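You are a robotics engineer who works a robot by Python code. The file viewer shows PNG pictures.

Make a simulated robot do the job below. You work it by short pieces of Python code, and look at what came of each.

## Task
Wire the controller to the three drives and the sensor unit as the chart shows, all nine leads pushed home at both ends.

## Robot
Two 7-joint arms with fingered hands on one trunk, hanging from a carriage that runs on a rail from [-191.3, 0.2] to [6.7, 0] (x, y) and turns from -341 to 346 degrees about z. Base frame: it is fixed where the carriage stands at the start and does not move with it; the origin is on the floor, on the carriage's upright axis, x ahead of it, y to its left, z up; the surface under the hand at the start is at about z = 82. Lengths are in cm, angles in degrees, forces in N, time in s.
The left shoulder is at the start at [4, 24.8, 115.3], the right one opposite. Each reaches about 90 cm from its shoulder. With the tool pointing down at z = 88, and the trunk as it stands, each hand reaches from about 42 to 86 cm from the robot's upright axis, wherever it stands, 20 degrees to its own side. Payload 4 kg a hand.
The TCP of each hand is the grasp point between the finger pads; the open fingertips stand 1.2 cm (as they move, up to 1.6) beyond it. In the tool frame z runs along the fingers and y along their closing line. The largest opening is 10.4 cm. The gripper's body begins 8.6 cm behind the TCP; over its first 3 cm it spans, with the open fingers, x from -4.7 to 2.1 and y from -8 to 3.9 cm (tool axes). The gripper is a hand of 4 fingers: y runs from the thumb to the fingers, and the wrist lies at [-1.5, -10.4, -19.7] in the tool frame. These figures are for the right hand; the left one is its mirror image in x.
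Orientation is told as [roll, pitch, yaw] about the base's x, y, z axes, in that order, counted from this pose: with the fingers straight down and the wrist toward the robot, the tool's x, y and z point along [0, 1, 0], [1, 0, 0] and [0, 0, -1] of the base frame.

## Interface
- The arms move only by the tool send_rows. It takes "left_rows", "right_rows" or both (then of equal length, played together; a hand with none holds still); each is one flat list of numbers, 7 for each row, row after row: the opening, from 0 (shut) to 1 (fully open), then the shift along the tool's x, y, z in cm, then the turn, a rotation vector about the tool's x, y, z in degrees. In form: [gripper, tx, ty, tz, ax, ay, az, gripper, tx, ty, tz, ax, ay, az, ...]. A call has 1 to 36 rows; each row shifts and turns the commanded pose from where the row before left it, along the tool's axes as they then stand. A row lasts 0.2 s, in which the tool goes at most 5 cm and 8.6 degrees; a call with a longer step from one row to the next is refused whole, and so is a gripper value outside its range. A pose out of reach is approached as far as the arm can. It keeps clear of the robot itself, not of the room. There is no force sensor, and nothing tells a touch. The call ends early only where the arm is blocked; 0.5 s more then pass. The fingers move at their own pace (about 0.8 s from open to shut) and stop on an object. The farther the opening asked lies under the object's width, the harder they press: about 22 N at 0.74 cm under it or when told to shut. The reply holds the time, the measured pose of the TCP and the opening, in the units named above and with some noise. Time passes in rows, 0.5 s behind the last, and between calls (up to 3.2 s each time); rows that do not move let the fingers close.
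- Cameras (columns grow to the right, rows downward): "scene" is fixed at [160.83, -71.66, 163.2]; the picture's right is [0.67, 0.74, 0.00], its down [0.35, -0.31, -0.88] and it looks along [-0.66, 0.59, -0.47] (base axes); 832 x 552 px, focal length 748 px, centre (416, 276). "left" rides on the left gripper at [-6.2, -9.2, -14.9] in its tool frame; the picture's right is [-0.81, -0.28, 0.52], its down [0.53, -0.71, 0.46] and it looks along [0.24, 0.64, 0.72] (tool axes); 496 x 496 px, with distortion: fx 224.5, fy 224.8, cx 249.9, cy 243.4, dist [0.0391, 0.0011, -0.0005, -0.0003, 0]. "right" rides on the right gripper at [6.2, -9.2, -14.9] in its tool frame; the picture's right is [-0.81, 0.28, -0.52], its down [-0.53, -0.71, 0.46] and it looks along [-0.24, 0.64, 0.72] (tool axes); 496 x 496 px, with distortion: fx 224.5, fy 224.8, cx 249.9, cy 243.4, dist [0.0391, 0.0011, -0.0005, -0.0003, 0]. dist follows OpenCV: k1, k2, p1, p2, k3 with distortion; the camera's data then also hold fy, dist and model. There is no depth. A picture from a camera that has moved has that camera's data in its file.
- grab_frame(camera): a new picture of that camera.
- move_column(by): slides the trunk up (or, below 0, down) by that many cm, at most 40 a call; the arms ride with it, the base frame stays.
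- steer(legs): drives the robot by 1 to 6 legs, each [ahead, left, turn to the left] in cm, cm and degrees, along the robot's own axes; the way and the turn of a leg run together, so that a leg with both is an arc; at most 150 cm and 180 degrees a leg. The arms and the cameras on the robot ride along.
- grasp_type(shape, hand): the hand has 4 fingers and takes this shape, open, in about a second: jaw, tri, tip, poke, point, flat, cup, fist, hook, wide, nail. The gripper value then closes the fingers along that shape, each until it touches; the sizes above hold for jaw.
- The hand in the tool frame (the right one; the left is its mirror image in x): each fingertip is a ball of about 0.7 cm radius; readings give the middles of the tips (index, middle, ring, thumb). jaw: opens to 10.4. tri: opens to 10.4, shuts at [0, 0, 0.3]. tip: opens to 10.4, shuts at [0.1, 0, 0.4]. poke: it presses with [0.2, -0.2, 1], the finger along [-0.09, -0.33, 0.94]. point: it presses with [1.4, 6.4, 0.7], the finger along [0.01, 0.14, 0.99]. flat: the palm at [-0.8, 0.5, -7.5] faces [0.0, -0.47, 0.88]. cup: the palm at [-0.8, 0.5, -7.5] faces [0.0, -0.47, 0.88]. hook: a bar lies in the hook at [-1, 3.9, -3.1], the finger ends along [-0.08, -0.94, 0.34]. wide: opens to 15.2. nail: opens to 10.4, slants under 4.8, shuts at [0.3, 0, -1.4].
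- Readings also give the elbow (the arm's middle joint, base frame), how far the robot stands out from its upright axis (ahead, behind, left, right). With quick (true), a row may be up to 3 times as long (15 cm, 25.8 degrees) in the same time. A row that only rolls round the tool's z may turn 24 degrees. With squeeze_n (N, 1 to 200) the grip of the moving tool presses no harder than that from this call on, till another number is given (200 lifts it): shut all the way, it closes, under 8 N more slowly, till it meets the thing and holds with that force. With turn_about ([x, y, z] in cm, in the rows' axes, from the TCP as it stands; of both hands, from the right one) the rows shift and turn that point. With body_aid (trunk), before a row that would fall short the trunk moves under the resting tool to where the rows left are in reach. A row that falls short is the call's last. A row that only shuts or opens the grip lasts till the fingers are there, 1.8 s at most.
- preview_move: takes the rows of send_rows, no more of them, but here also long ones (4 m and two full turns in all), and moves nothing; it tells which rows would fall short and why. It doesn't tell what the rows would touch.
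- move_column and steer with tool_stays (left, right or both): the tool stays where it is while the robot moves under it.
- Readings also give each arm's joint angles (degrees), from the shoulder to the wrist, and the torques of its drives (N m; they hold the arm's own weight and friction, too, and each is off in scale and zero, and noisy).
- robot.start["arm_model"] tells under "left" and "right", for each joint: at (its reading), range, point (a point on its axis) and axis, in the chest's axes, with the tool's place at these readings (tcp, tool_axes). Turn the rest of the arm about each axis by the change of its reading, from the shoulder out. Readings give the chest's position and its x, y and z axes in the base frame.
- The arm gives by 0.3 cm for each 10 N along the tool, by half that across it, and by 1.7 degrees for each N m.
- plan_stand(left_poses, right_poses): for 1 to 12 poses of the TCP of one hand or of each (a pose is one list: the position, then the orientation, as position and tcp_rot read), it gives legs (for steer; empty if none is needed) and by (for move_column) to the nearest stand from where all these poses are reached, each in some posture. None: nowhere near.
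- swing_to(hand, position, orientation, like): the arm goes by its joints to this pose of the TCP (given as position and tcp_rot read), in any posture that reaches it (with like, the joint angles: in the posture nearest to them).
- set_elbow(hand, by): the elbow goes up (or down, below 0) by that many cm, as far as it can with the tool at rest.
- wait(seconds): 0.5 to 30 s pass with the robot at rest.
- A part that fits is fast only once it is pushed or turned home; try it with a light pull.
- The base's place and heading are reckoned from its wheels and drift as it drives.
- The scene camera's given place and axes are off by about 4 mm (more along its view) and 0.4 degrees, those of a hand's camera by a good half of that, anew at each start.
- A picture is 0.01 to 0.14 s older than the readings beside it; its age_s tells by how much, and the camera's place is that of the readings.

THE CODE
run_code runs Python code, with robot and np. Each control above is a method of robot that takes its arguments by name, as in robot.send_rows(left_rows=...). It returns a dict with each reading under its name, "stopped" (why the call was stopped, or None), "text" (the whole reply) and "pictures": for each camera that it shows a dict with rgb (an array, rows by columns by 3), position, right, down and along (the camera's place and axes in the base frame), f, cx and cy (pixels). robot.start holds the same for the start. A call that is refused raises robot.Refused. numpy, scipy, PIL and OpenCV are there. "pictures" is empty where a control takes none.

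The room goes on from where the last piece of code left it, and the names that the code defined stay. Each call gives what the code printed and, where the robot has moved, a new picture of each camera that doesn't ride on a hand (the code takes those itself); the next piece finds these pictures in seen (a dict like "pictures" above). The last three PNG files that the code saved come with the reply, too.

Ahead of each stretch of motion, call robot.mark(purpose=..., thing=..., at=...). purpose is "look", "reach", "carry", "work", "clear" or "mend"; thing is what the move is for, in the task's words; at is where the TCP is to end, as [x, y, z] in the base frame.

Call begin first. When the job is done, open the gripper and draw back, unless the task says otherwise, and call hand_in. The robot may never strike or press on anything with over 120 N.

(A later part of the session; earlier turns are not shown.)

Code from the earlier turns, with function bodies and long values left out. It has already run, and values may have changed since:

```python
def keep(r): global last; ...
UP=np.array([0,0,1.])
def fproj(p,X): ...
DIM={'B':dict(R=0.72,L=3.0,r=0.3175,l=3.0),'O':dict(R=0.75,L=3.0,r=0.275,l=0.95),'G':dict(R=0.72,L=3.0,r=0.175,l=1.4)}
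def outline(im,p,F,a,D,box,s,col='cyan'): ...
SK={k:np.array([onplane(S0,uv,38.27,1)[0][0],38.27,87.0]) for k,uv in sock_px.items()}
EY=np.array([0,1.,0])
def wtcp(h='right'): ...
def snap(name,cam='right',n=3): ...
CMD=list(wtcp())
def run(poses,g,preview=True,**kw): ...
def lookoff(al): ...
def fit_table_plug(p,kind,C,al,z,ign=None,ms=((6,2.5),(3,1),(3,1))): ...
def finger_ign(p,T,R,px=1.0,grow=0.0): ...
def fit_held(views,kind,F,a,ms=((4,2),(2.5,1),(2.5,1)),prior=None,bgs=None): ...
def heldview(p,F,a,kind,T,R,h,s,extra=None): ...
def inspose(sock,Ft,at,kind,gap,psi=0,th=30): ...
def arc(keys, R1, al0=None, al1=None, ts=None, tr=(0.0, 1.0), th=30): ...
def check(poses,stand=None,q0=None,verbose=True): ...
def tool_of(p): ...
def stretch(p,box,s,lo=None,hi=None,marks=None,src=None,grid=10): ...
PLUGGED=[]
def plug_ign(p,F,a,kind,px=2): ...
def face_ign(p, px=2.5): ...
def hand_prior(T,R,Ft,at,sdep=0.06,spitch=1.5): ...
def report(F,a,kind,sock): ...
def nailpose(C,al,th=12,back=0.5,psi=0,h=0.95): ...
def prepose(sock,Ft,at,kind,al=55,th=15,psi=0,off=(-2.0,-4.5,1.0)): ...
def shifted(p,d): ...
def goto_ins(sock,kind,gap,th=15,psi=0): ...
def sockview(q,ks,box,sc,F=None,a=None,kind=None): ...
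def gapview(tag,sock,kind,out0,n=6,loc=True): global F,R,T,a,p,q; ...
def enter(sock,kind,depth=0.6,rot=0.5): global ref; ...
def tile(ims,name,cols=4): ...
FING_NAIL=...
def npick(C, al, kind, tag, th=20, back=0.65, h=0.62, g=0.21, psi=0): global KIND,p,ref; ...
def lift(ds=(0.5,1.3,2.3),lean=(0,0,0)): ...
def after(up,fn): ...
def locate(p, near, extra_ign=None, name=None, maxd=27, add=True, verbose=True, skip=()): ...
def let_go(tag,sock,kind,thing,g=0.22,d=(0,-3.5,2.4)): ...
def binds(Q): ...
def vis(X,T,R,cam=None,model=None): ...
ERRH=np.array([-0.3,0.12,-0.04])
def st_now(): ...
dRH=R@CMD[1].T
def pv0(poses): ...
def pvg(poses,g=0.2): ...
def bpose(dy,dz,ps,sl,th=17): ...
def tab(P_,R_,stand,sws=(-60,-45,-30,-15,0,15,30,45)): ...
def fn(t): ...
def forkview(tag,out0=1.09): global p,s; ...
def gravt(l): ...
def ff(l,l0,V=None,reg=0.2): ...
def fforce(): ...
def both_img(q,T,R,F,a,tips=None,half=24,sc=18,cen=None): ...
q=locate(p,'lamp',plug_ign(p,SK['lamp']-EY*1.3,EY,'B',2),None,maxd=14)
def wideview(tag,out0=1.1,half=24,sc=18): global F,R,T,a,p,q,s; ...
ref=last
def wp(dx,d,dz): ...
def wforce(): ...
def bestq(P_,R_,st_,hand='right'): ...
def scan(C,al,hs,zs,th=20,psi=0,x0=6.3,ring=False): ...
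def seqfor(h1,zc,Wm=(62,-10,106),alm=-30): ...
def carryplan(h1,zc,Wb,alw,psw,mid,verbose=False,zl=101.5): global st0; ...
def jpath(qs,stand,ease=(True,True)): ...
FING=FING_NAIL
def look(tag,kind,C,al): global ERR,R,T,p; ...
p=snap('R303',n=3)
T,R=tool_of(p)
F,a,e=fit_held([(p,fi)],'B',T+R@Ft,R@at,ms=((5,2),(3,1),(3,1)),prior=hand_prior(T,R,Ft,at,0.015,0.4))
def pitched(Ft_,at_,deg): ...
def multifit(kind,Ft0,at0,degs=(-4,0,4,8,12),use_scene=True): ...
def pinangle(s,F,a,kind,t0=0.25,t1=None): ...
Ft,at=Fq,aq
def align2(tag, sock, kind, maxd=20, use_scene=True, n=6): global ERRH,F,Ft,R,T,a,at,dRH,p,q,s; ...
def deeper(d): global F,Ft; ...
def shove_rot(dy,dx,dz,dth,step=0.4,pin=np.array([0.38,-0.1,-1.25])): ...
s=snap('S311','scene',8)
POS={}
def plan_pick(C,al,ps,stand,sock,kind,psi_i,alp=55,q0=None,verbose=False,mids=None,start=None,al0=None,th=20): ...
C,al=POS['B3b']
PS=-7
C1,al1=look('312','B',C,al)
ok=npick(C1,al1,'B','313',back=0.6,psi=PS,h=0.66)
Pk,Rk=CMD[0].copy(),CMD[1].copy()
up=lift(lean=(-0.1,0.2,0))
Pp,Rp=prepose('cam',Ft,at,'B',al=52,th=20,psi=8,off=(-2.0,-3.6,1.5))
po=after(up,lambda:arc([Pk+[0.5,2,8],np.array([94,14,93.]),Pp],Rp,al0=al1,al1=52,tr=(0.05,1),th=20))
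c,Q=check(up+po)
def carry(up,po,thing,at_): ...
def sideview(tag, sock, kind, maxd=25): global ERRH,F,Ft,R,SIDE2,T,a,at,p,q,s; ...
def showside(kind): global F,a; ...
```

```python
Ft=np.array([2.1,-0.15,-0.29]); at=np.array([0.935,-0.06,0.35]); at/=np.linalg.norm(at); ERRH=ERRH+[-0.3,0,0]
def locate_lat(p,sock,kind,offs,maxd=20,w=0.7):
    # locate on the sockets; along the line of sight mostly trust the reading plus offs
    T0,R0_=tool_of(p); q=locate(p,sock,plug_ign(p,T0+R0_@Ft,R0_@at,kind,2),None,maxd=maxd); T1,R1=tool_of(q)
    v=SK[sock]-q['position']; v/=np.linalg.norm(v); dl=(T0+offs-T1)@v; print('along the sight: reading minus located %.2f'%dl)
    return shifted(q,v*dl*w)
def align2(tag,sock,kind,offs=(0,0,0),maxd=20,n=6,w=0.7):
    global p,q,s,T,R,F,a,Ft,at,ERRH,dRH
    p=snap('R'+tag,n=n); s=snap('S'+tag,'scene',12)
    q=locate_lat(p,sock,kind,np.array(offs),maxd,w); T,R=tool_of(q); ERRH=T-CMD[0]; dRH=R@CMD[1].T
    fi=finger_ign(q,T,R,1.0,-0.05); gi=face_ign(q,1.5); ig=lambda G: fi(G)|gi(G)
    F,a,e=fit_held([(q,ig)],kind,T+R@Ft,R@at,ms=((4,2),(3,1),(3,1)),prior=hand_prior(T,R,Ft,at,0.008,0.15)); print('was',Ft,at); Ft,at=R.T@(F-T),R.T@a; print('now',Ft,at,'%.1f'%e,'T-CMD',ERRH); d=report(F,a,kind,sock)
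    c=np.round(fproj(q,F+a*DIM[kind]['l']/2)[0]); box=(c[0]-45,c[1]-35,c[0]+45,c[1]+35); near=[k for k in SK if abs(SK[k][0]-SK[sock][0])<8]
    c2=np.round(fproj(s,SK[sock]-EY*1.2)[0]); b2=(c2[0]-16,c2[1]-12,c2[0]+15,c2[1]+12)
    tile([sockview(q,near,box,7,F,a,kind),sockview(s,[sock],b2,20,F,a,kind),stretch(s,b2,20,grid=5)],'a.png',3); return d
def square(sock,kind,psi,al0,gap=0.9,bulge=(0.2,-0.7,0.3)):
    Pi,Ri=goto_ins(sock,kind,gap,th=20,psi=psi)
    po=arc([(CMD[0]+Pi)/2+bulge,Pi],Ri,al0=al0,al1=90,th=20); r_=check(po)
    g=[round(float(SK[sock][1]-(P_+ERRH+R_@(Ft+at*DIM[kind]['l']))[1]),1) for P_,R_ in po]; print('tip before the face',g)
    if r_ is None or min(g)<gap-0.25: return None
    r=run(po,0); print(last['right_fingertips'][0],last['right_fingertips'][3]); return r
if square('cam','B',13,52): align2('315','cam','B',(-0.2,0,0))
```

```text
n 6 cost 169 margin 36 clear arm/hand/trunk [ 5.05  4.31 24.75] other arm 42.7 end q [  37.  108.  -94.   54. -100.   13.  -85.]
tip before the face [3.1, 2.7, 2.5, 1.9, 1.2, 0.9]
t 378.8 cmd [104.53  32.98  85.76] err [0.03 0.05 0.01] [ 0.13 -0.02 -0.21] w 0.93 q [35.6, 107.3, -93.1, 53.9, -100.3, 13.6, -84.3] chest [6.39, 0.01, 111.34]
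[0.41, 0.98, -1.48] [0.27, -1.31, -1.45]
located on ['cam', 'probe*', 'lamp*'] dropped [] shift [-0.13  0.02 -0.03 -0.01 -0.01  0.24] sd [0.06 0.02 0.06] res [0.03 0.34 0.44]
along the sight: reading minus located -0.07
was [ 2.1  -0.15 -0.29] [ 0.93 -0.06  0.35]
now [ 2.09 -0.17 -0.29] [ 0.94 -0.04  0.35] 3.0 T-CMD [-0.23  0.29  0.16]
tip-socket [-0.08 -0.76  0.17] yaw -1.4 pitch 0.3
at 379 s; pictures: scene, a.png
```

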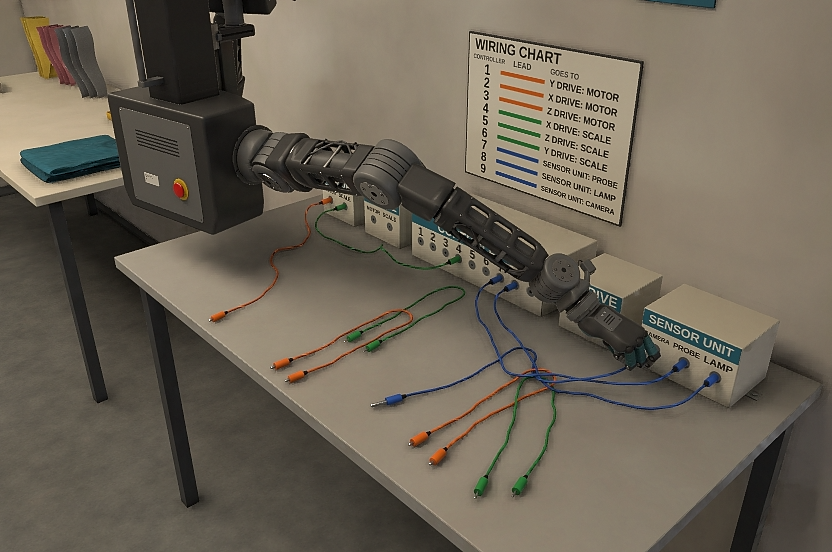

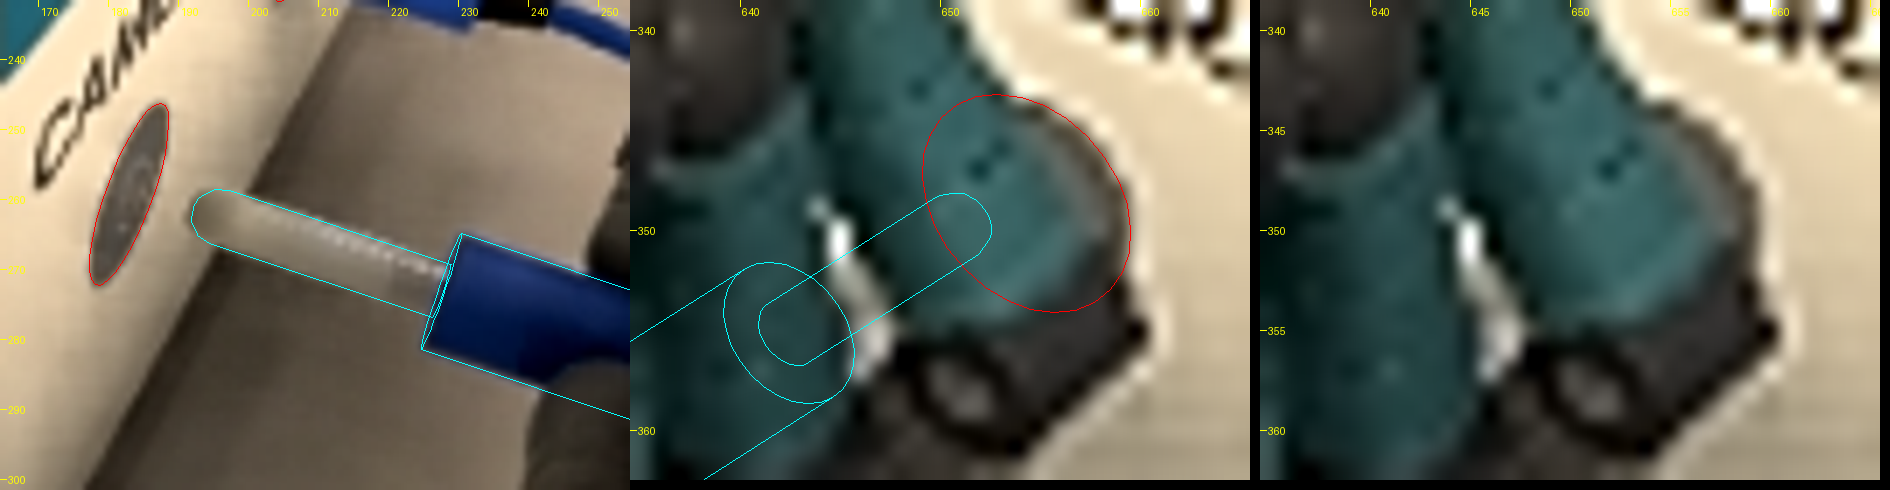

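```python
PIN=np.array([0.35,-0.1,-1.2])
def push(dy,dx=0,dz=0,step=0.45):
    P0=CMD[0].copy(); n=max(1,int(np.ceil(abs(dy)/step-1e-6)))
    run([(P0+np.array([dx,dy,dz])*(i+1)/n,CMD[1]) for i in range(n)],0); f=ff(last,ref,PIN,0.1)[0]
    print('   F',f.round(1),'tips',last['right_fingertips'][0],last['right_fingertips'][3]); return f
robot.mark(purpose='work',thing='third blue lead, push the plug into the CAMERA socket',at=[104.5,37.0,85.6])
f=enter('cam','B',depth=0.6,rot=0.5); f=ff(last,ref,PIN,0.1)[0]; print(f)
if f[1]>-4: f=push(1.9,-0.25,0.0)
x=gapview('316','cam','B',1.0)
```

```text
t 380.1 cmd [104.67  34.34  85.6 ] err [0.06 0.09 0.12] [ 0.07  0.09 -0.05] w 0.94 q [36.3, 105.4, -92.0, 51.1, -96.1, 14.0, -90.2] chest [6.36, 0.01, 111.36]
F [-0.28 -0.02  0.25] [[0.41, 0.98, -1.48], [-0.81, -0.23, -5.91], [-2.47, -0.39, -6.57], [0.27, -1.31, -1.45]]
[-0.64  0.17  0.47]
t 381.5 cmd [104.42  36.24  85.6 ] err [ 0.2  -0.46  0.14] [-0.03 -0.01 -0.27] w 0.93 q [36.0, 103.7, -89.0, 49.4, -97.6, 16.4, -90.5] chest [6.38, -0.21, 111.25]
   F [ 2.  -7.3 -0.4] tips [0.46, 1.07, -1.5] [0.19, -1.2, -1.48]
located on ['cam', 'lamp*'] dropped [] shift [-0.09  0.1  -0.01 -0.   -0.    0.04] sd [0.07 0.01 0.07] res [0.   0.06]
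camera before the face 1.78 T-CMD [ 0.11 -0.24  0.1 ] out, yaw, pitch [1.06 2.01 1.32]
at 382 s; pictures: scene, a.png
```

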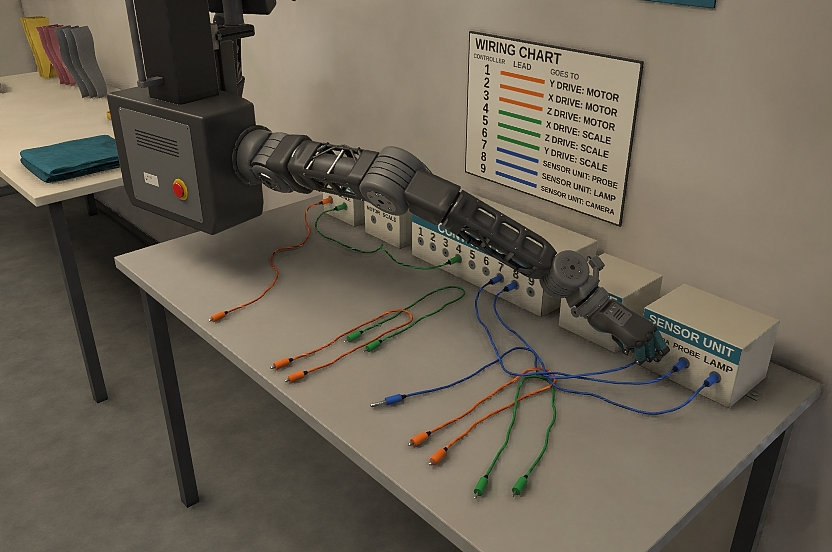

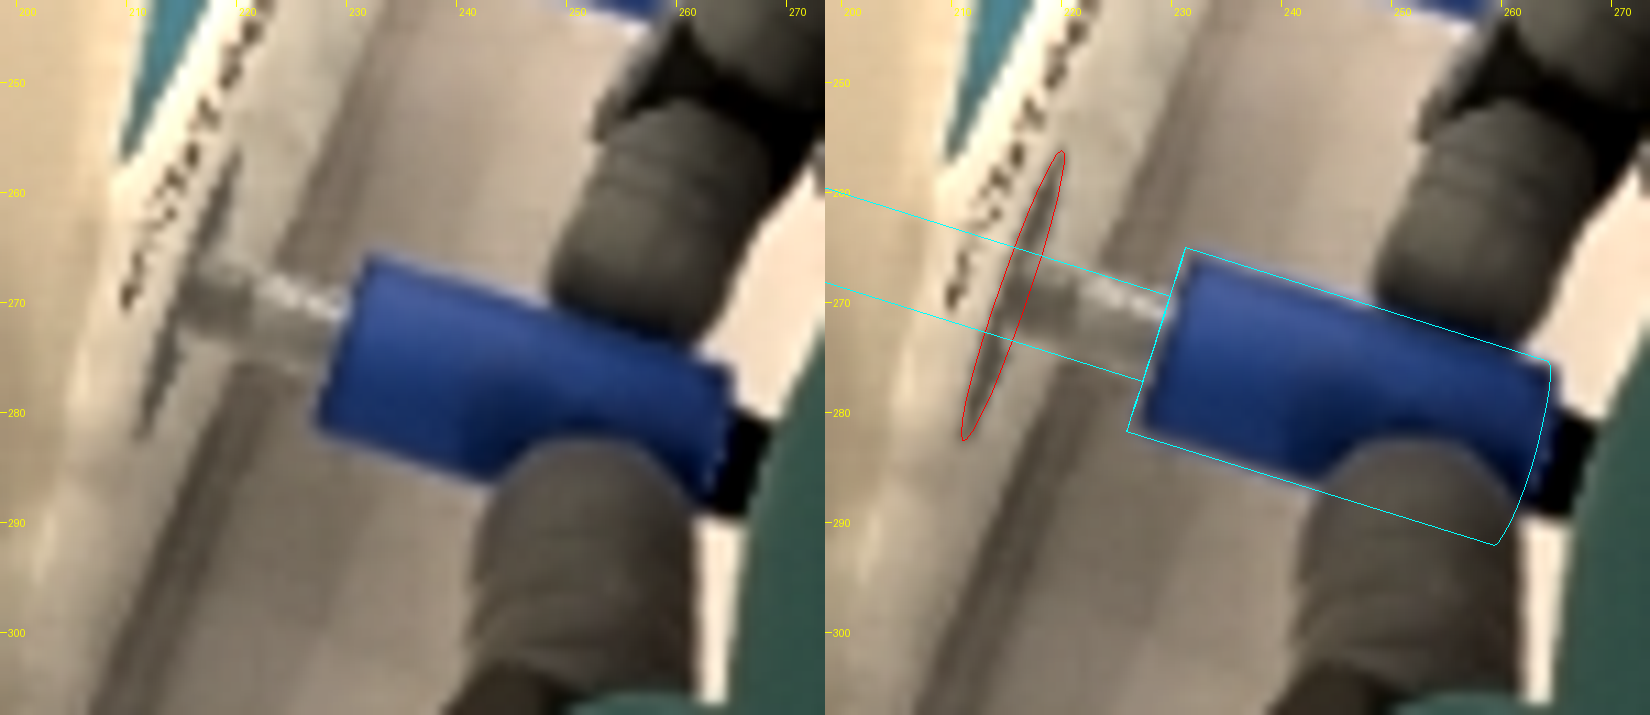

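```python
f=push(0.4,-0.13,0); f=push(1.3,-0.08,0) if f[1]>-16 else f
x=gapview('317','cam','B',0.05)
def finish(tag,sock,kind,thing,f,x,comp=0.075,d=(-1.0,-3.3,3.0),dx=0.3):
    if x>0.1 or f[1]>-12: print('not home yet'); return
    f=push(comp*(f[1]-4.0),dx,0,step=0.7)
    if f[1]>1.2: o=let_go(tag,sock,kind,thing,d=d); print(PLUGGED)
    else: gapview(tag,sock,kind,0.05)
finish('318','cam','B','third blue lead, plug in the CAMERA socket',f,x,dx=0.38)
```

```text
t 382.1 cmd [104.29  36.64  85.6 ] err [ 0.35 -0.78  0.17] [-0.04 -0.11 -0.37] w 0.92 q [35.8, 103.7, -88.5, 49.6, -98.6, 16.9, -89.7] chest [6.38, -0.26, 111.25]
   F [ 2.3 -9.  -1.2] tips [0.46, 1.07, -1.5] [0.19, -1.2, -1.48]
t 383.3 cmd [104.21  37.94  85.6 ] err [ 0.29 -0.84  0.25] [-0.14 -0.2  -0.39] w 0.9 q [36.0, 102.0, -86.4, 47.6, -98.6, 18.4, -91.2] chest [6.51, -0.13, 111.36]
   F [  1.  -13.2  -0.1] tips [0.46, 1.07, -1.5] [0.13, -1.1, -1.55]
camera before the face 0.64 T-CMD [ 0.32 -0.87  0.23] out, yaw, pitch [ 0.24  3.03 -1.18]
not home yet
at 383 s; pictures: scene, a.png
```

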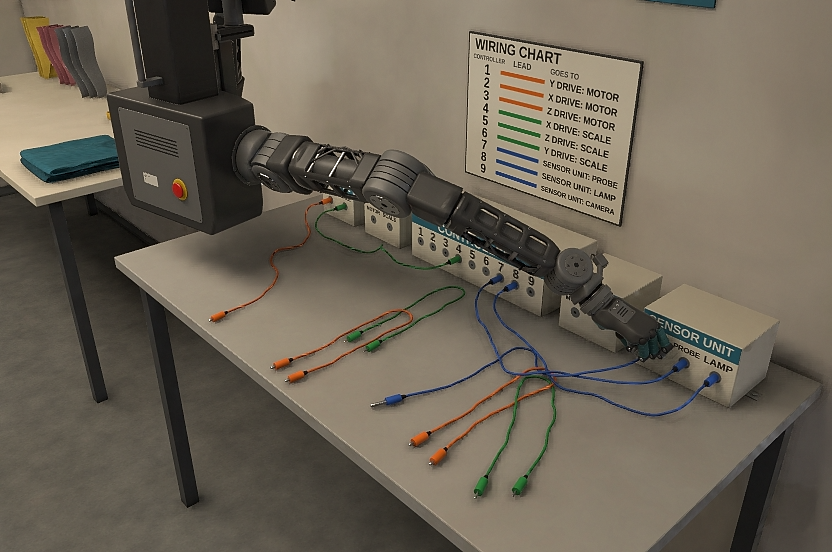

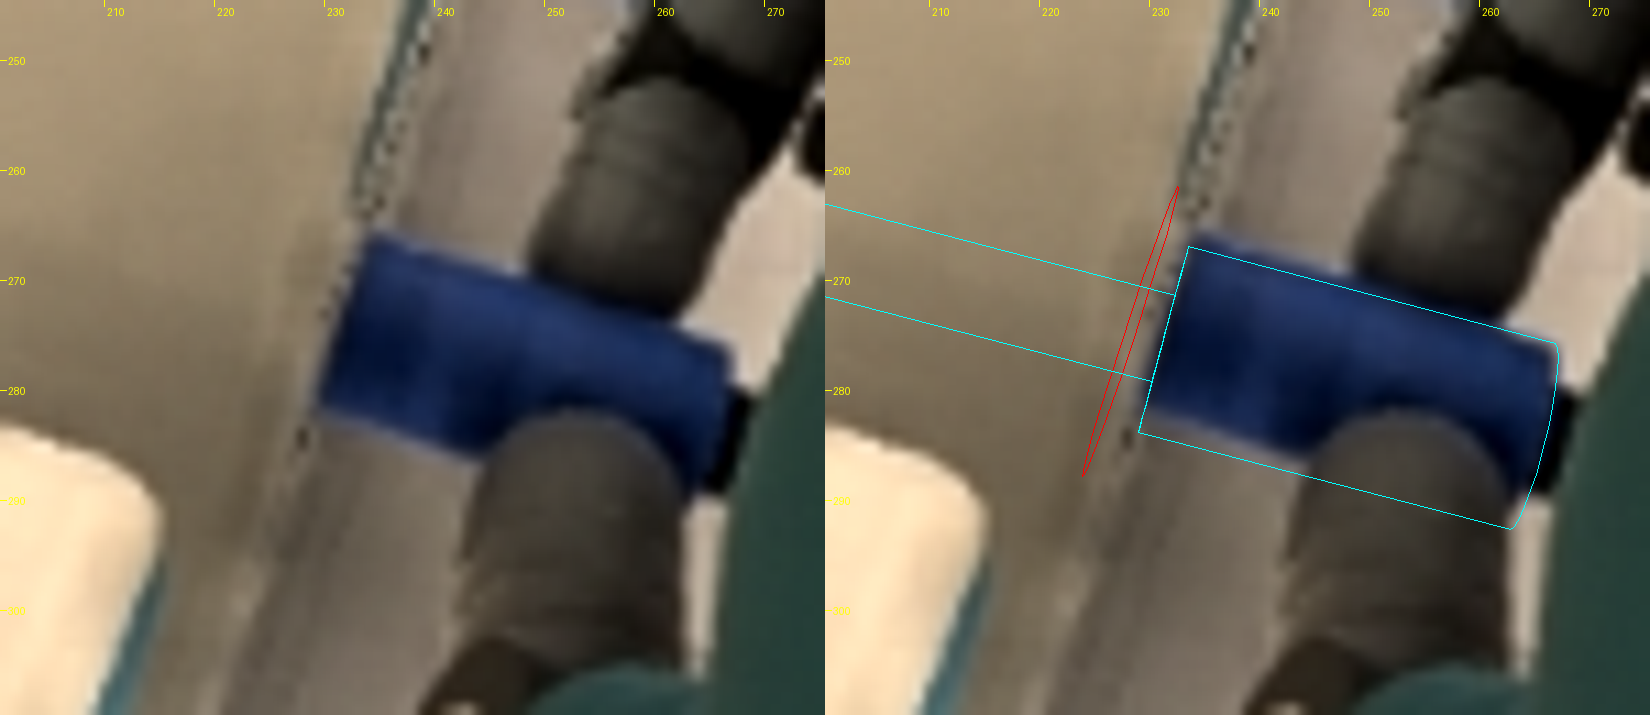

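```python
f=push(0.3,-0.08,0); finish('318','cam','B','third blue lead, plug in the CAMERA socket',f,0,dx=0.45)
```

```text
t 383.7 cmd [104.13  38.24  85.6 ] err [ 0.38 -1.1   0.24] [-0.25 -0.29 -0.61] w 0.93 q [36.0, 101.8, -86.1, 47.3, -98.7, 18.7, -91.4] chest [6.42, -0.32, 111.25]
   F [ -3.5 -17.7   2. ] tips [0.46, 1.07, -1.5] [0.13, -1.14, -1.58]
t 384.7 cmd [104.58  36.62  85.6 ] err [-0.09  0.37  0.19] [0.17 0.08 0.08] w 0.91 q [35.7, 102.7, -87.9, 48.1, -96.3, 16.8, -92.4] chest [6.37, 0.04, 111.28]
   F [ 3.6  3.2 -0.7] tips [0.3, 1.01, -1.52] [0.28, -1.2, -1.48]
t 386.4 cmd [103.58  33.32  88.6 ] err [ 0.04 -0.03  0.1 ] [ 0.16 -0.12  0.08] w 2.3 q [37.2, 111.9, -89.9, 58.9, -101.9, 16.4, -86.4] chest [6.4, 0.06, 111.15]
located on ['probe*', 'lamp*'] dropped [] shift [-0.06  0.1  -0.02  0.    0.    0.05] sd [0.11 0.04 0.08] res [0.01 0.12]
camera before the face 4.23 T-CMD [-0.01  0.33  0.02] out, yaw, pitch [-0.01  0.3   0.92]
['7', '4', 'Xs', '8', 'Xm', 'lamp', 'probe', 'cam']
at 386 s; pictures: scene, a.png
```

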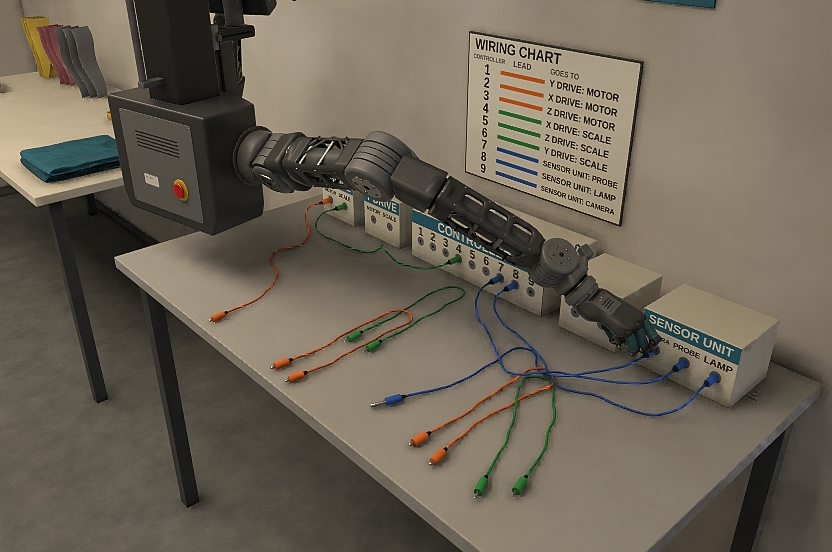

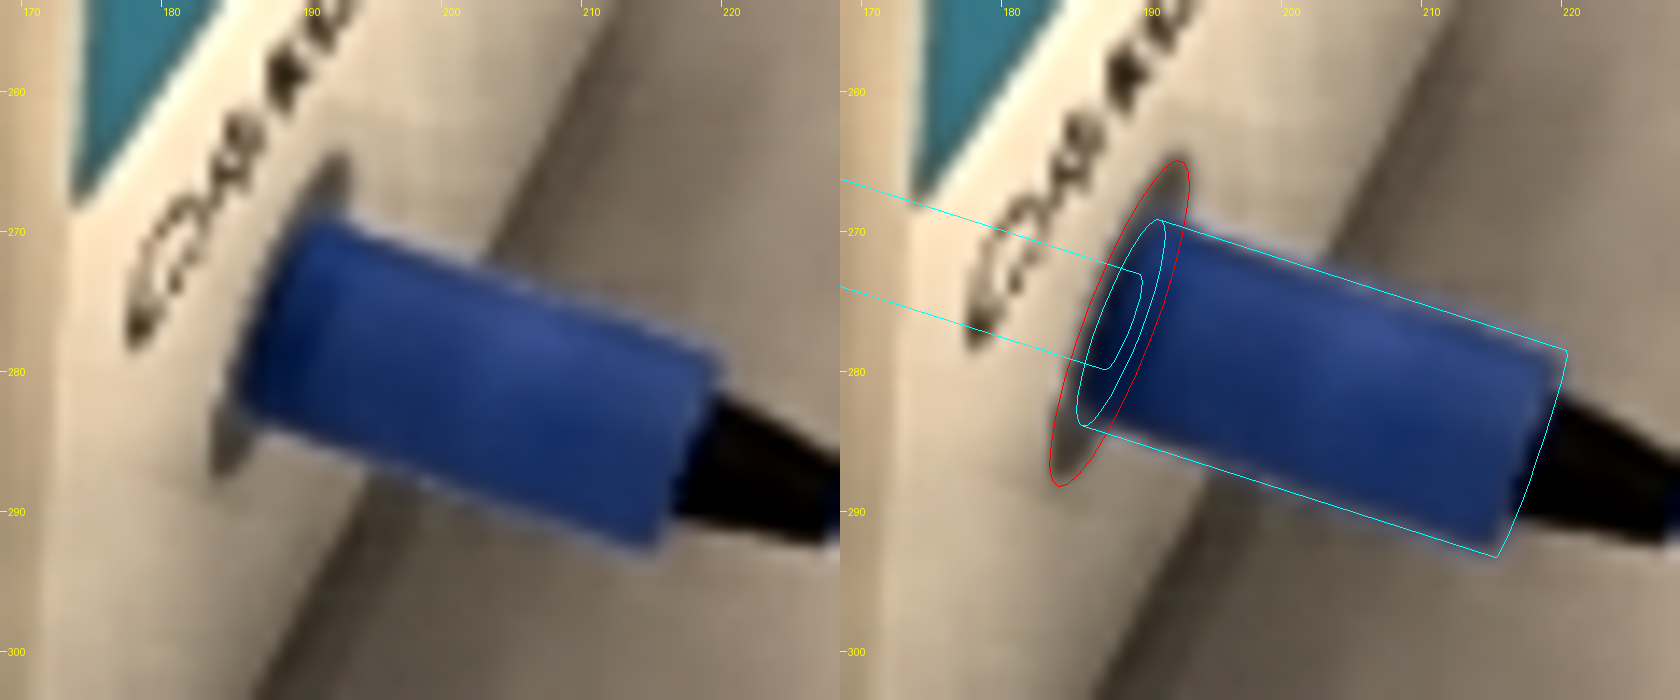

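```python
s=snap('S319','scene',10); C,al,e=fit_table_plug(s,'B',*POS['B3a'],82.39); POS['B3a']=(C,al); print(C,al,e); st=st_now()
for zc in (111.2,116,121):
    print(zc,[plan_pick(C,al,ps,(st[0],st[1],zc),'9','B',-12) for ps in (0,-4,-7)])
print(plan_pick(C,al,-3,st,'9','B',-12,verbose=True))
stretch(s,(440,320,720,440),6,grid=20).save('a.png')
```

```text
[78.83 -3.27 82.39] -107.51009801808058 4.527780060276831
111.2 ['3234 j2@38:6 arm 8.3', '2996 j2@37:5 arm 8.3', '2981 j2@36:5 arm 8.3']
116 ['2489 j2@37:11 arm 8.3', '2263 j2@37:9 arm 8.3', '2241 j2@37:9 arm 8.3']
121 ['2481 j6@24:9 arm 8.3', '1927 j3@25:11 arm 8.3', '1713 j3@25:13 arm 8.3']
    0 [  38  114  -90   62 -109   21  -78] [10.3  5.8 24.4]
    12 [  5 118 -74  64 -64  82 -22] [10.3  9.2 23.8]
    24 [  24  115 -125   54   -1   97   19] [18.1  6.1 24.1]
    25 [  29  112 -132   59    1   88   17] [12.  -0.  24.4]
    33 [ 31 137 -97  87 -47  87  17] [22.2 10.1 19.5]
    49 [  68  133  -88  126 -118   76  -33] [10.1  5.4 20.6]
    53 [  65  128  -89  110 -112   50  -74] [ 8.3  0.6 21.8]
3035 j2@37:5 arm 8.3
at 386 s; pictures: a.png
```

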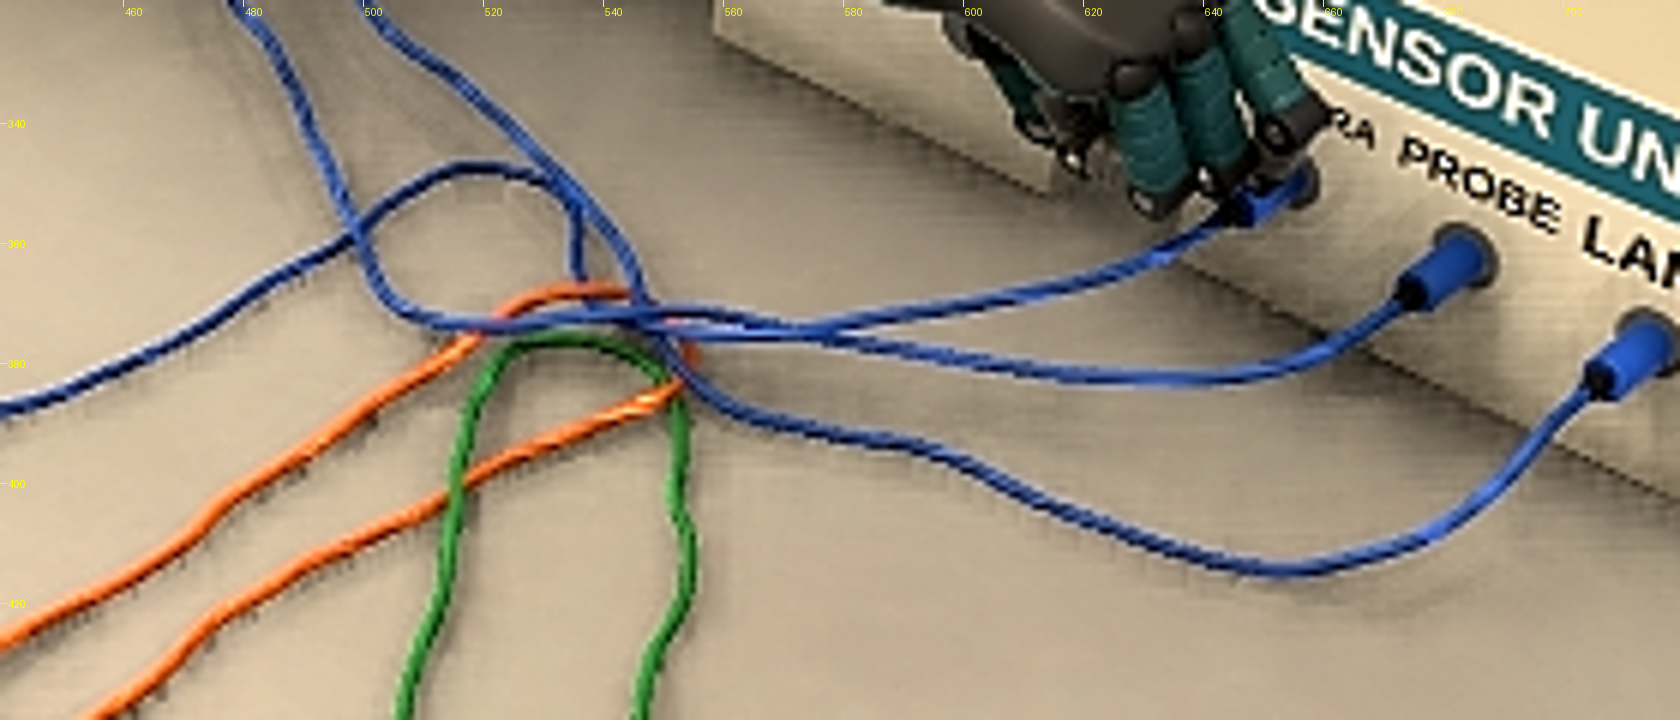

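```python
PS=-5; Pk,Rk=nailpose(C,al,20,back=0.6,psi=PS,h=0.62); Pl=Pk+lookoff(al)+UP*2.5
robot.mark(purpose='reach',thing='free plug of the third blue lead',at=[float(v) for v in Pk])
r=keep(robot.move_column(by=8.0)); CMD[:]=wtcp(); st=st_now(); print(r['time'],r['chest position'],r['right_joint angles'])
po=arc([np.array([93,16,95.]),Pl],Rk,al0=90,al1=al,th=20); c,Q=check(po)
t_=pvg(po+[(Pk+UP*3,Rk),(Pk,Rk)],0.21); print(t_)
if 'every' in t_: r=run(po,0.21); C1,al1=look('320','B',C,al)
```

```text
387.9 [6.31, -0.05, 119.04] [36.9, 112.1, -89.6, 59.0, -101.3, 16.5, -86.8]
n 25 cost 616 margin 22 clear arm/hand/trunk [14.27  5.99 23.67] other arm 42.7 end q [   3.  100. -125.   51.   22.   92.   11.]
every row is in reach
t 393.3 cmd [81.3  -0.55 87.01] err [-0.    0.02 -0.01] [-0.16  0.16 -0.11] w 2.2 q [60.6, 116.7, -132.5, 50.7, -26.5, 92.6, 32.4] chest [6.3, 0.04, 119.12]
ERR [ 0.02 -0.   -0.03] [78.92 -3.36 82.39] al -107.6 rms 4.8 moved [ 0.08 -0.09  0.  ]
at 393 s; pictures: scene, a.png
```

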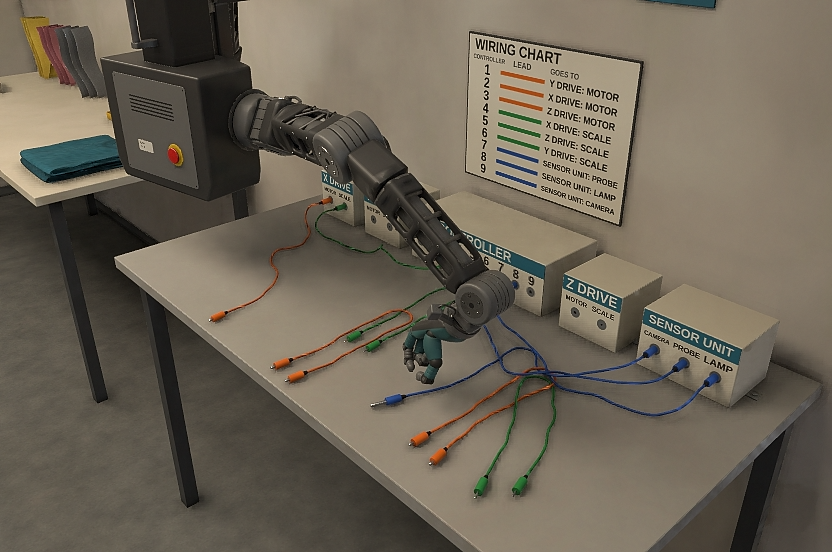

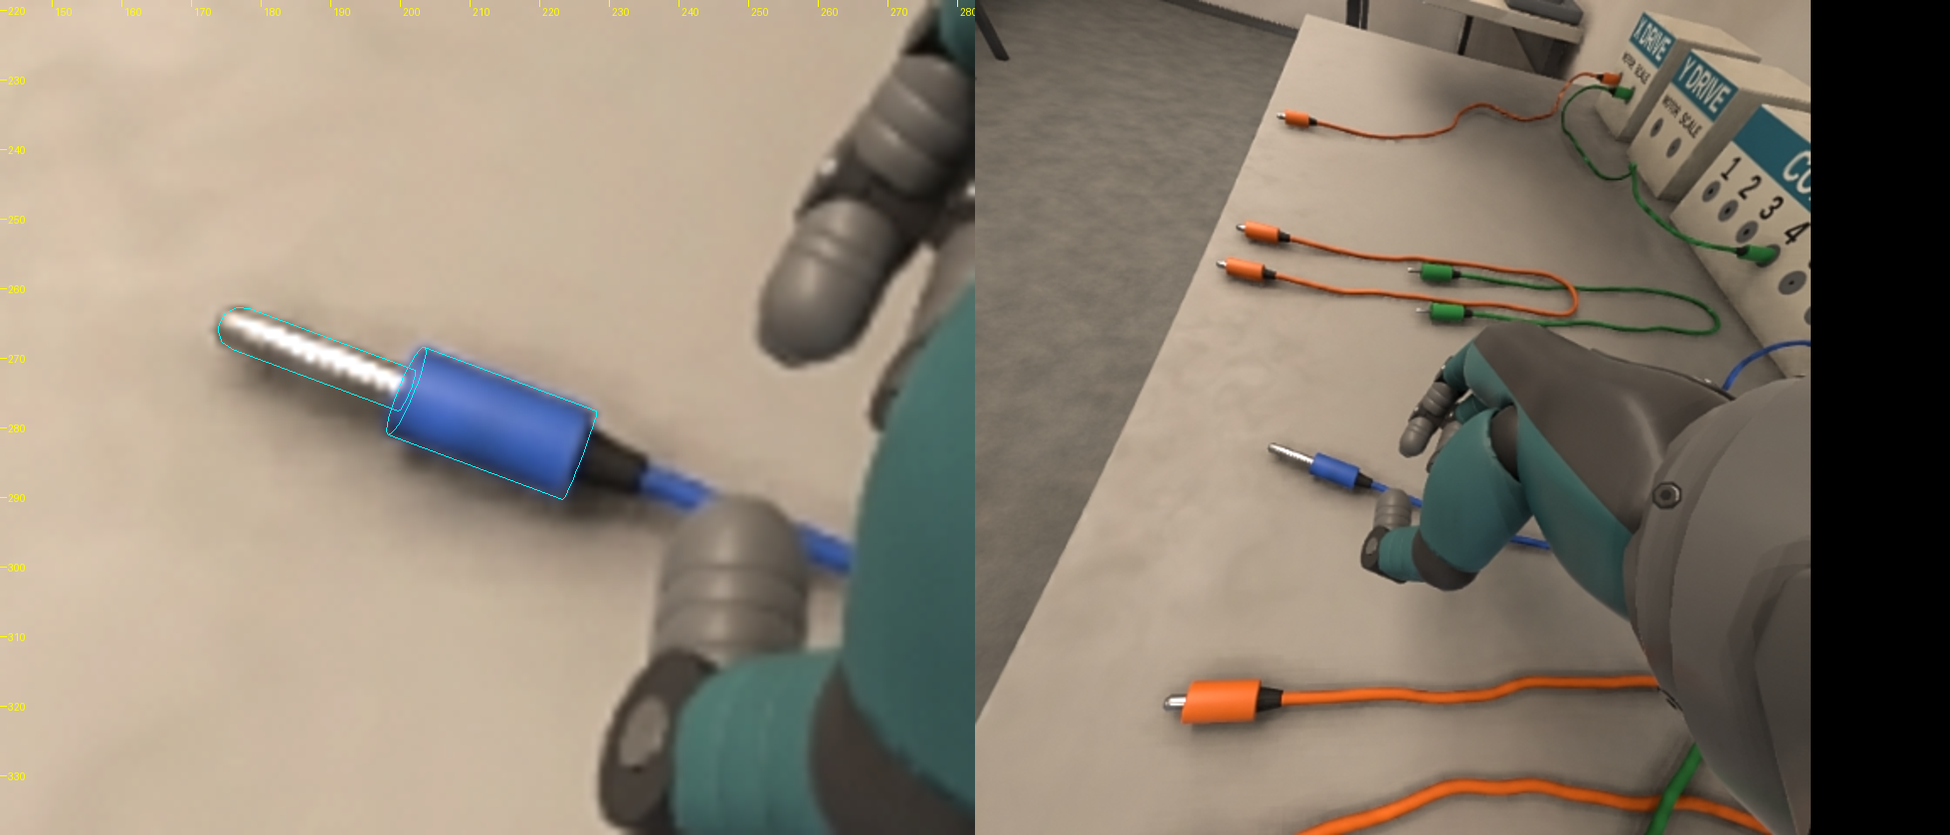

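```python
ok=npick(C1,al1,'B','321',back=0.6,psi=PS,h=0.65); print(ok)
Pk,Rk=CMD[0].copy(),CMD[1].copy(); up=lift(lean=(-0.1,0.2,0))
print(FING_NAIL)
def plugclear(P_,R_,skip=(),model=None,opened=0.0):
    pts=[];rr=[]
    for j,(a_,b_) in enumerate(model or FING):
        for t in np.linspace(0,1,7):
            x=np.array(a_[:3])*(1-t)+np.array(b_[:3])*t; x[1]+=np.sign(x[1])*opened*(x[2]>-4.5); pts.append(P_+R_@x); rr.append(a_[3]*(1-t)+b_[3]*t)
    pts=np.array(pts); rr=np.array(rr); best=(99,None)
    for k in PLUGGED:
        if k in skip: continue
        d=pts-SK[k]; ax=-d[:,1]; rad=np.hypot(d[:,0],d[:,2])
        d1=np.hypot(np.maximum(rad-0.685,0),np.maximum(ax-2.75,0)); d2=np.hypot(np.maximum(rad-0.35,0),np.maximum(ax-5.0,0))
        m=(np.minimum(d1,d2)-rr); 
        if m.min()<best[0]: best=(round(float(m.min()),2),k,int(m.argmin()//7))
    return best
for ps in (0,-6,-10,-14,-18):
    o=[]
    for g in (0.9,-1.0,-2.95):
        Pi,Ri=inspose('9',Ft,at,'B',g,ps,20); o.append(plugclear(Pi,Ri))
    print(ps,o,'opened',plugclear(Pi,Ri,opened=0.65))
```

```text
t 394.8 cmd [79.03 -3.04 80.97] err [-0.03 -0.01  0.34] [-0.04  0.54  0.07] w 2.31 q [68.9, 116.3, -144.6, 53.3, -25.4, 85.6, 30.1] chest [6.31, 0.03, 119.14]
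on the table F [-3.1  -0.74 10.31] pinch behind the front 2.00 lateral 0.11 above 0.57, plug turned 0.6, rms 4.3
shut 396.3 1.13 [ 0.44  1.15 -1.6 ] [ 0.25 -1.23 -1.61]
on the table [ 2.04  0.03 -0.38] [ 0.94 -0.02  0.35] 4.1
True
[((0.3, 1.15, -1.42, 0.72), (0.35, 2.8, -1.7, 0.72)), ((0.35, 2.8, -1.7, 0.75), (0.6, 3.9, -3.9, 0.9)), ((0.6, 3.9, -3.9, 0.95), (1.1, 3.3, -8, 1.2)), ((0.33, -1.2, -1.6, 0.82), (0.3, -3.45, -1.88, 0.92)), ((0.3, -3.45, -1.88, 0.92), (0.1, -4.4, -4.2, 1.05)), ((0.1, -4.4, -4.3, 1.4), (0, -3, -8, 2.0)), ((-1.05, 2.4, -3.4, 0.9), (-0.9, 0, -4.2, 0.9)), ((-2.8, 1.5, -3.8, 0.9), (-2.5, -0.7, -4.8, 0.9)), ((-1.05, 2.6, -3.6, 0.95), (-1.1, 3.5, -8, 1.2)), ((-2.9, 2.0, -3.8, 0.95), (-3.3, 3, -8, 1.3)), ((-1.2, 1, -8.5, 3.2), (-1.5, -5.6, -13.3, 4.3))]
0 [(0.26, '8', 3), (-0.16, '8', 3), (-0.5, '8', 3)] opened (-0.79, '8', 3)
-6 [(0.51, '8', 3), (0.18, '8', 3), (-0.15, '8', 3)] opened (-0.35, '8', 3)
-10 [(0.71, '8', 3), (0.43, '8', 3), (0.09, '8', 3)] opened (-0.06, '8', 3)
-14 [(0.92, '8', 3), (0.68, '8', 3), (0.34, '8', 3)] opened (0.24, '8', 3)
-18 [(1.14, '8', 3), (0.93, '8', 3), (0.59, '8', 3)] opened (0.52, '8', 3)
at 396 s; pictures: scene, b.png
```

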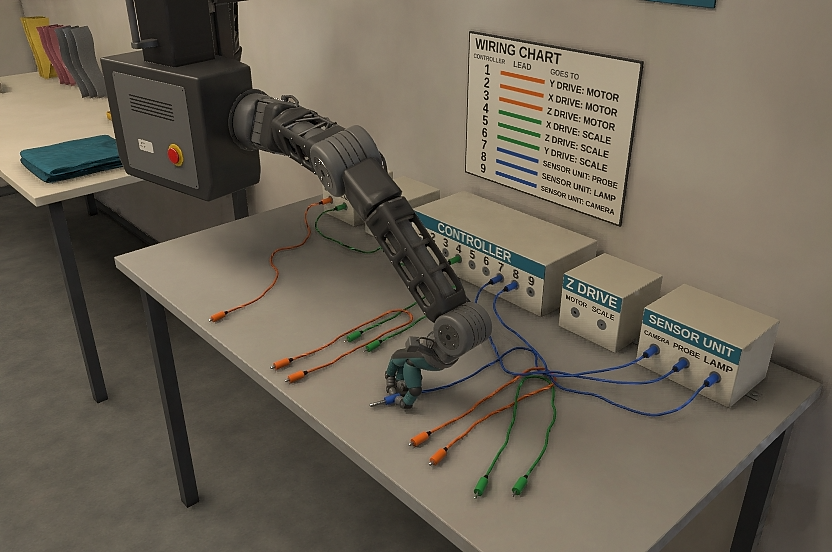

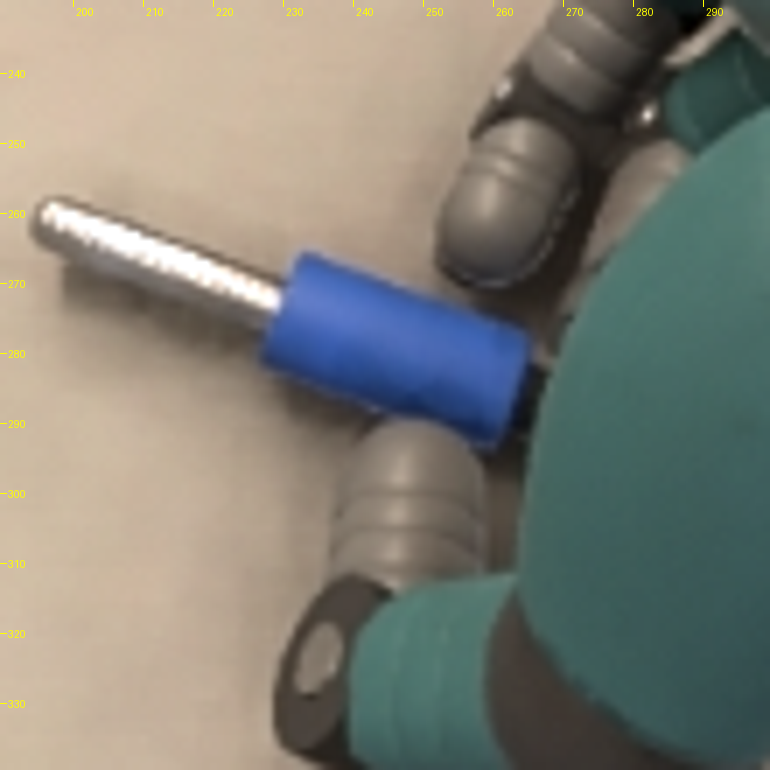

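```python
Pp,Rp=prepose('9',Ft,at,'B',al=52,th=20,psi=-10,off=(0.5,-3.8,3.0))
po=after(up,lambda:arc([Pk+[1.5,2,7],np.array([81,14,92.]),Pp],Rp,al0=al1,al1=52,tr=(0.05,1),th=20))
c,Q=check(up+po); t_=pv0(up+po); print(binds(Q),t_,'vis',vis(Pp+Rp@(Ft+at),Pp,Rp),vis(Pp+Rp@Ft,Pp,Rp),min(plugclear(*x_) for x_ in po))
if 'every' in t_ and carry(up,po,'third blue lead, plug to controller socket 9',[74.4,35,86]): sideview('322','9','B')
```

```text
n 24 cost 686 margin 3 clear arm/hand/trunk [10.8   0.46 22.04] other arm 42.7 end q [  55.  126.  -91.  120. -121.   67.  -21.]
j3@0:3 every row is in reach vis 1.7528506147029879 0.8118499840527229 (3.1, '8', 3)
t 397.4 cmd [78.93 -2.84 83.27] err [-0.03  0.01  0.03] [-0.06  0.13 -0.03] w 0.99 q [62.7, 118.3, -138.0, 56.8, -25.9, 85.6, 31.1] chest [6.29, 0.04, 119.12]
[0.32, 1.07, -1.47] [0.35, -1.3, -1.51]
t 402.0 cmd [71.81 31.47 88.69] err [ 0.08  0.02 -0.03] [-0.19 -0.23 -0.11] w 0.92 q [30.0, 126.4, -77.4, 119.7, -115.6, 55.6, -13.2] chest [6.34, -0.03, 119.21]
[0.36, 1.0, -1.57] [0.19, -1.28, -1.51]
located on ['7*', '8*', '9', 'Zm', 'Zs'] dropped [] shift [-0.22  0.03  0.    0.   -0.04 -0.  ] sd [0.01 0.01 0.04] res [0.29 0.2  0.06 0.21 0.53]
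was [ 2.04  0.03 -0.38] [ 0.94 -0.02  0.35] hand only [ 2.07 -0.12 -0.32] [ 0.94 -0.02  0.35]
   -5 [ 2.07 -0.1  -0.27] [ 0.95 -0.05  0.32] 3.748 [522.2 284.4]
   0 [ 2.08 -0.11 -0.28] [ 0.95 -0.05  0.31] 3.877 [522.2 284.3]
   5 [ 2.12 -0.12 -0.28] [ 0.96 -0.07  0.29] 3.879 [522.4 283.7]
   10 [ 2.12 -0.11 -0.27] [ 0.96 -0.07  0.29] 3.848 [522.4 283.7]
T-CMD [0.07 0.25 0.04] took 0
at 402 s; pictures: scene, a.png
```

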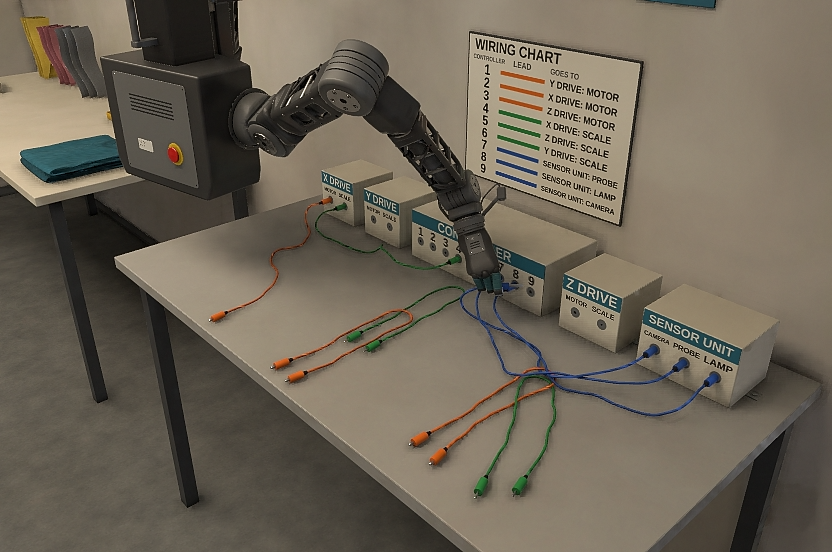

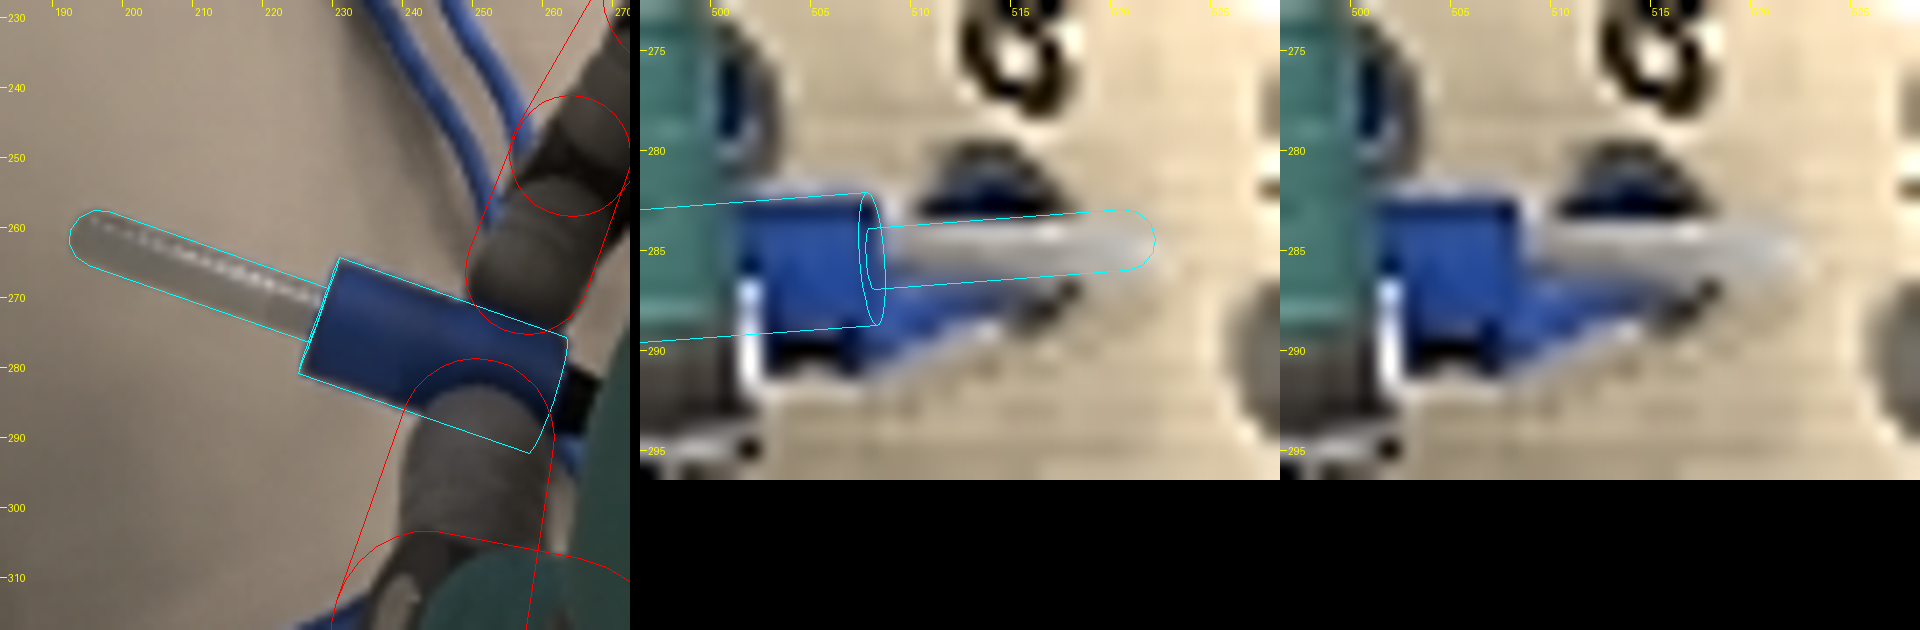

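```python
def square(sock,kind,psi,al0,gap=0.9,bulge=(0.2,-0.7,0.3)):
    Pi,Ri=goto_ins(sock,kind,gap,th=20,psi=psi)
    po=arc([(CMD[0]+Pi)/2+bulge,Pi],Ri,al0=al0,al1=90,th=20); r_=check(po)
    g=[round(float(SK[sock][1]-(P_+ERRH+R_@(Ft+at*DIM[kind]['l']))[1]),1) for P_,R_ in po]; pc=[plugclear(P_+ERRH,R_)[0] for P_,R_ in po]; print('tip before the face',g,'fingers to seated plugs',pc)
    if r_ is None or min(g)<gap-0.25 or min(pc)<0.1: return None
    r=run(po,0); print(last['right_fingertips'][0],last['right_fingertips'][3]); return r
Ft,at=pitched(Ft,at,-0.8)
if square('9','B',-14,52,bulge=(0.3,-0.7,0.6)): align2('323','9','B',(-0.2,0,0))
```

```text
n 6 cost 194 margin 18 clear arm/hand/trunk [11.15  4.4  21.65] other arm 42.7 end q [  29.  127.  -87.  110. -120.   22.  -47.]
tip before the face [3.2, 2.8, 2.5, 1.9, 1.2, 0.9] fingers to seated plugs [2.95, 2.72, 2.39, 1.89, 1.37, 1.08]
t 403.6 cmd [74.14 32.87 85.79] err [0.18 0.06 0.11] [ 0.28 -0.   -0.13] w 0.95 q [26.7, 126.4, -86.2, 110.1, -119.6, 21.3, -45.9] chest [6.36, -0.01, 119.13]
[0.36, 1.0, -1.57] [0.3, -1.25, -1.48]
located on ['7*', '8*', '9', 'Zm', 'Zs'] dropped [] shift [ 0.01  0.22 -0.07 -0.01 -0.05 -0.14] sd [0.01 0.01 0.03] res [0.41 0.45 0.11 0.21 0.15]
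along the sight: reading minus located -0.18
was [ 2.06 -0.1  -0.25] [ 0.94 -0.05  0.33]
now [ 2.07 -0.09 -0.25] [ 0.94 -0.04  0.33] 2.9 T-CMD [0.07 0.16 0.19]
tip-socket [ 0.03 -0.99  0.17] yaw -0.4 pitch 0.3
at 404 s; pictures: scene, a.png
```

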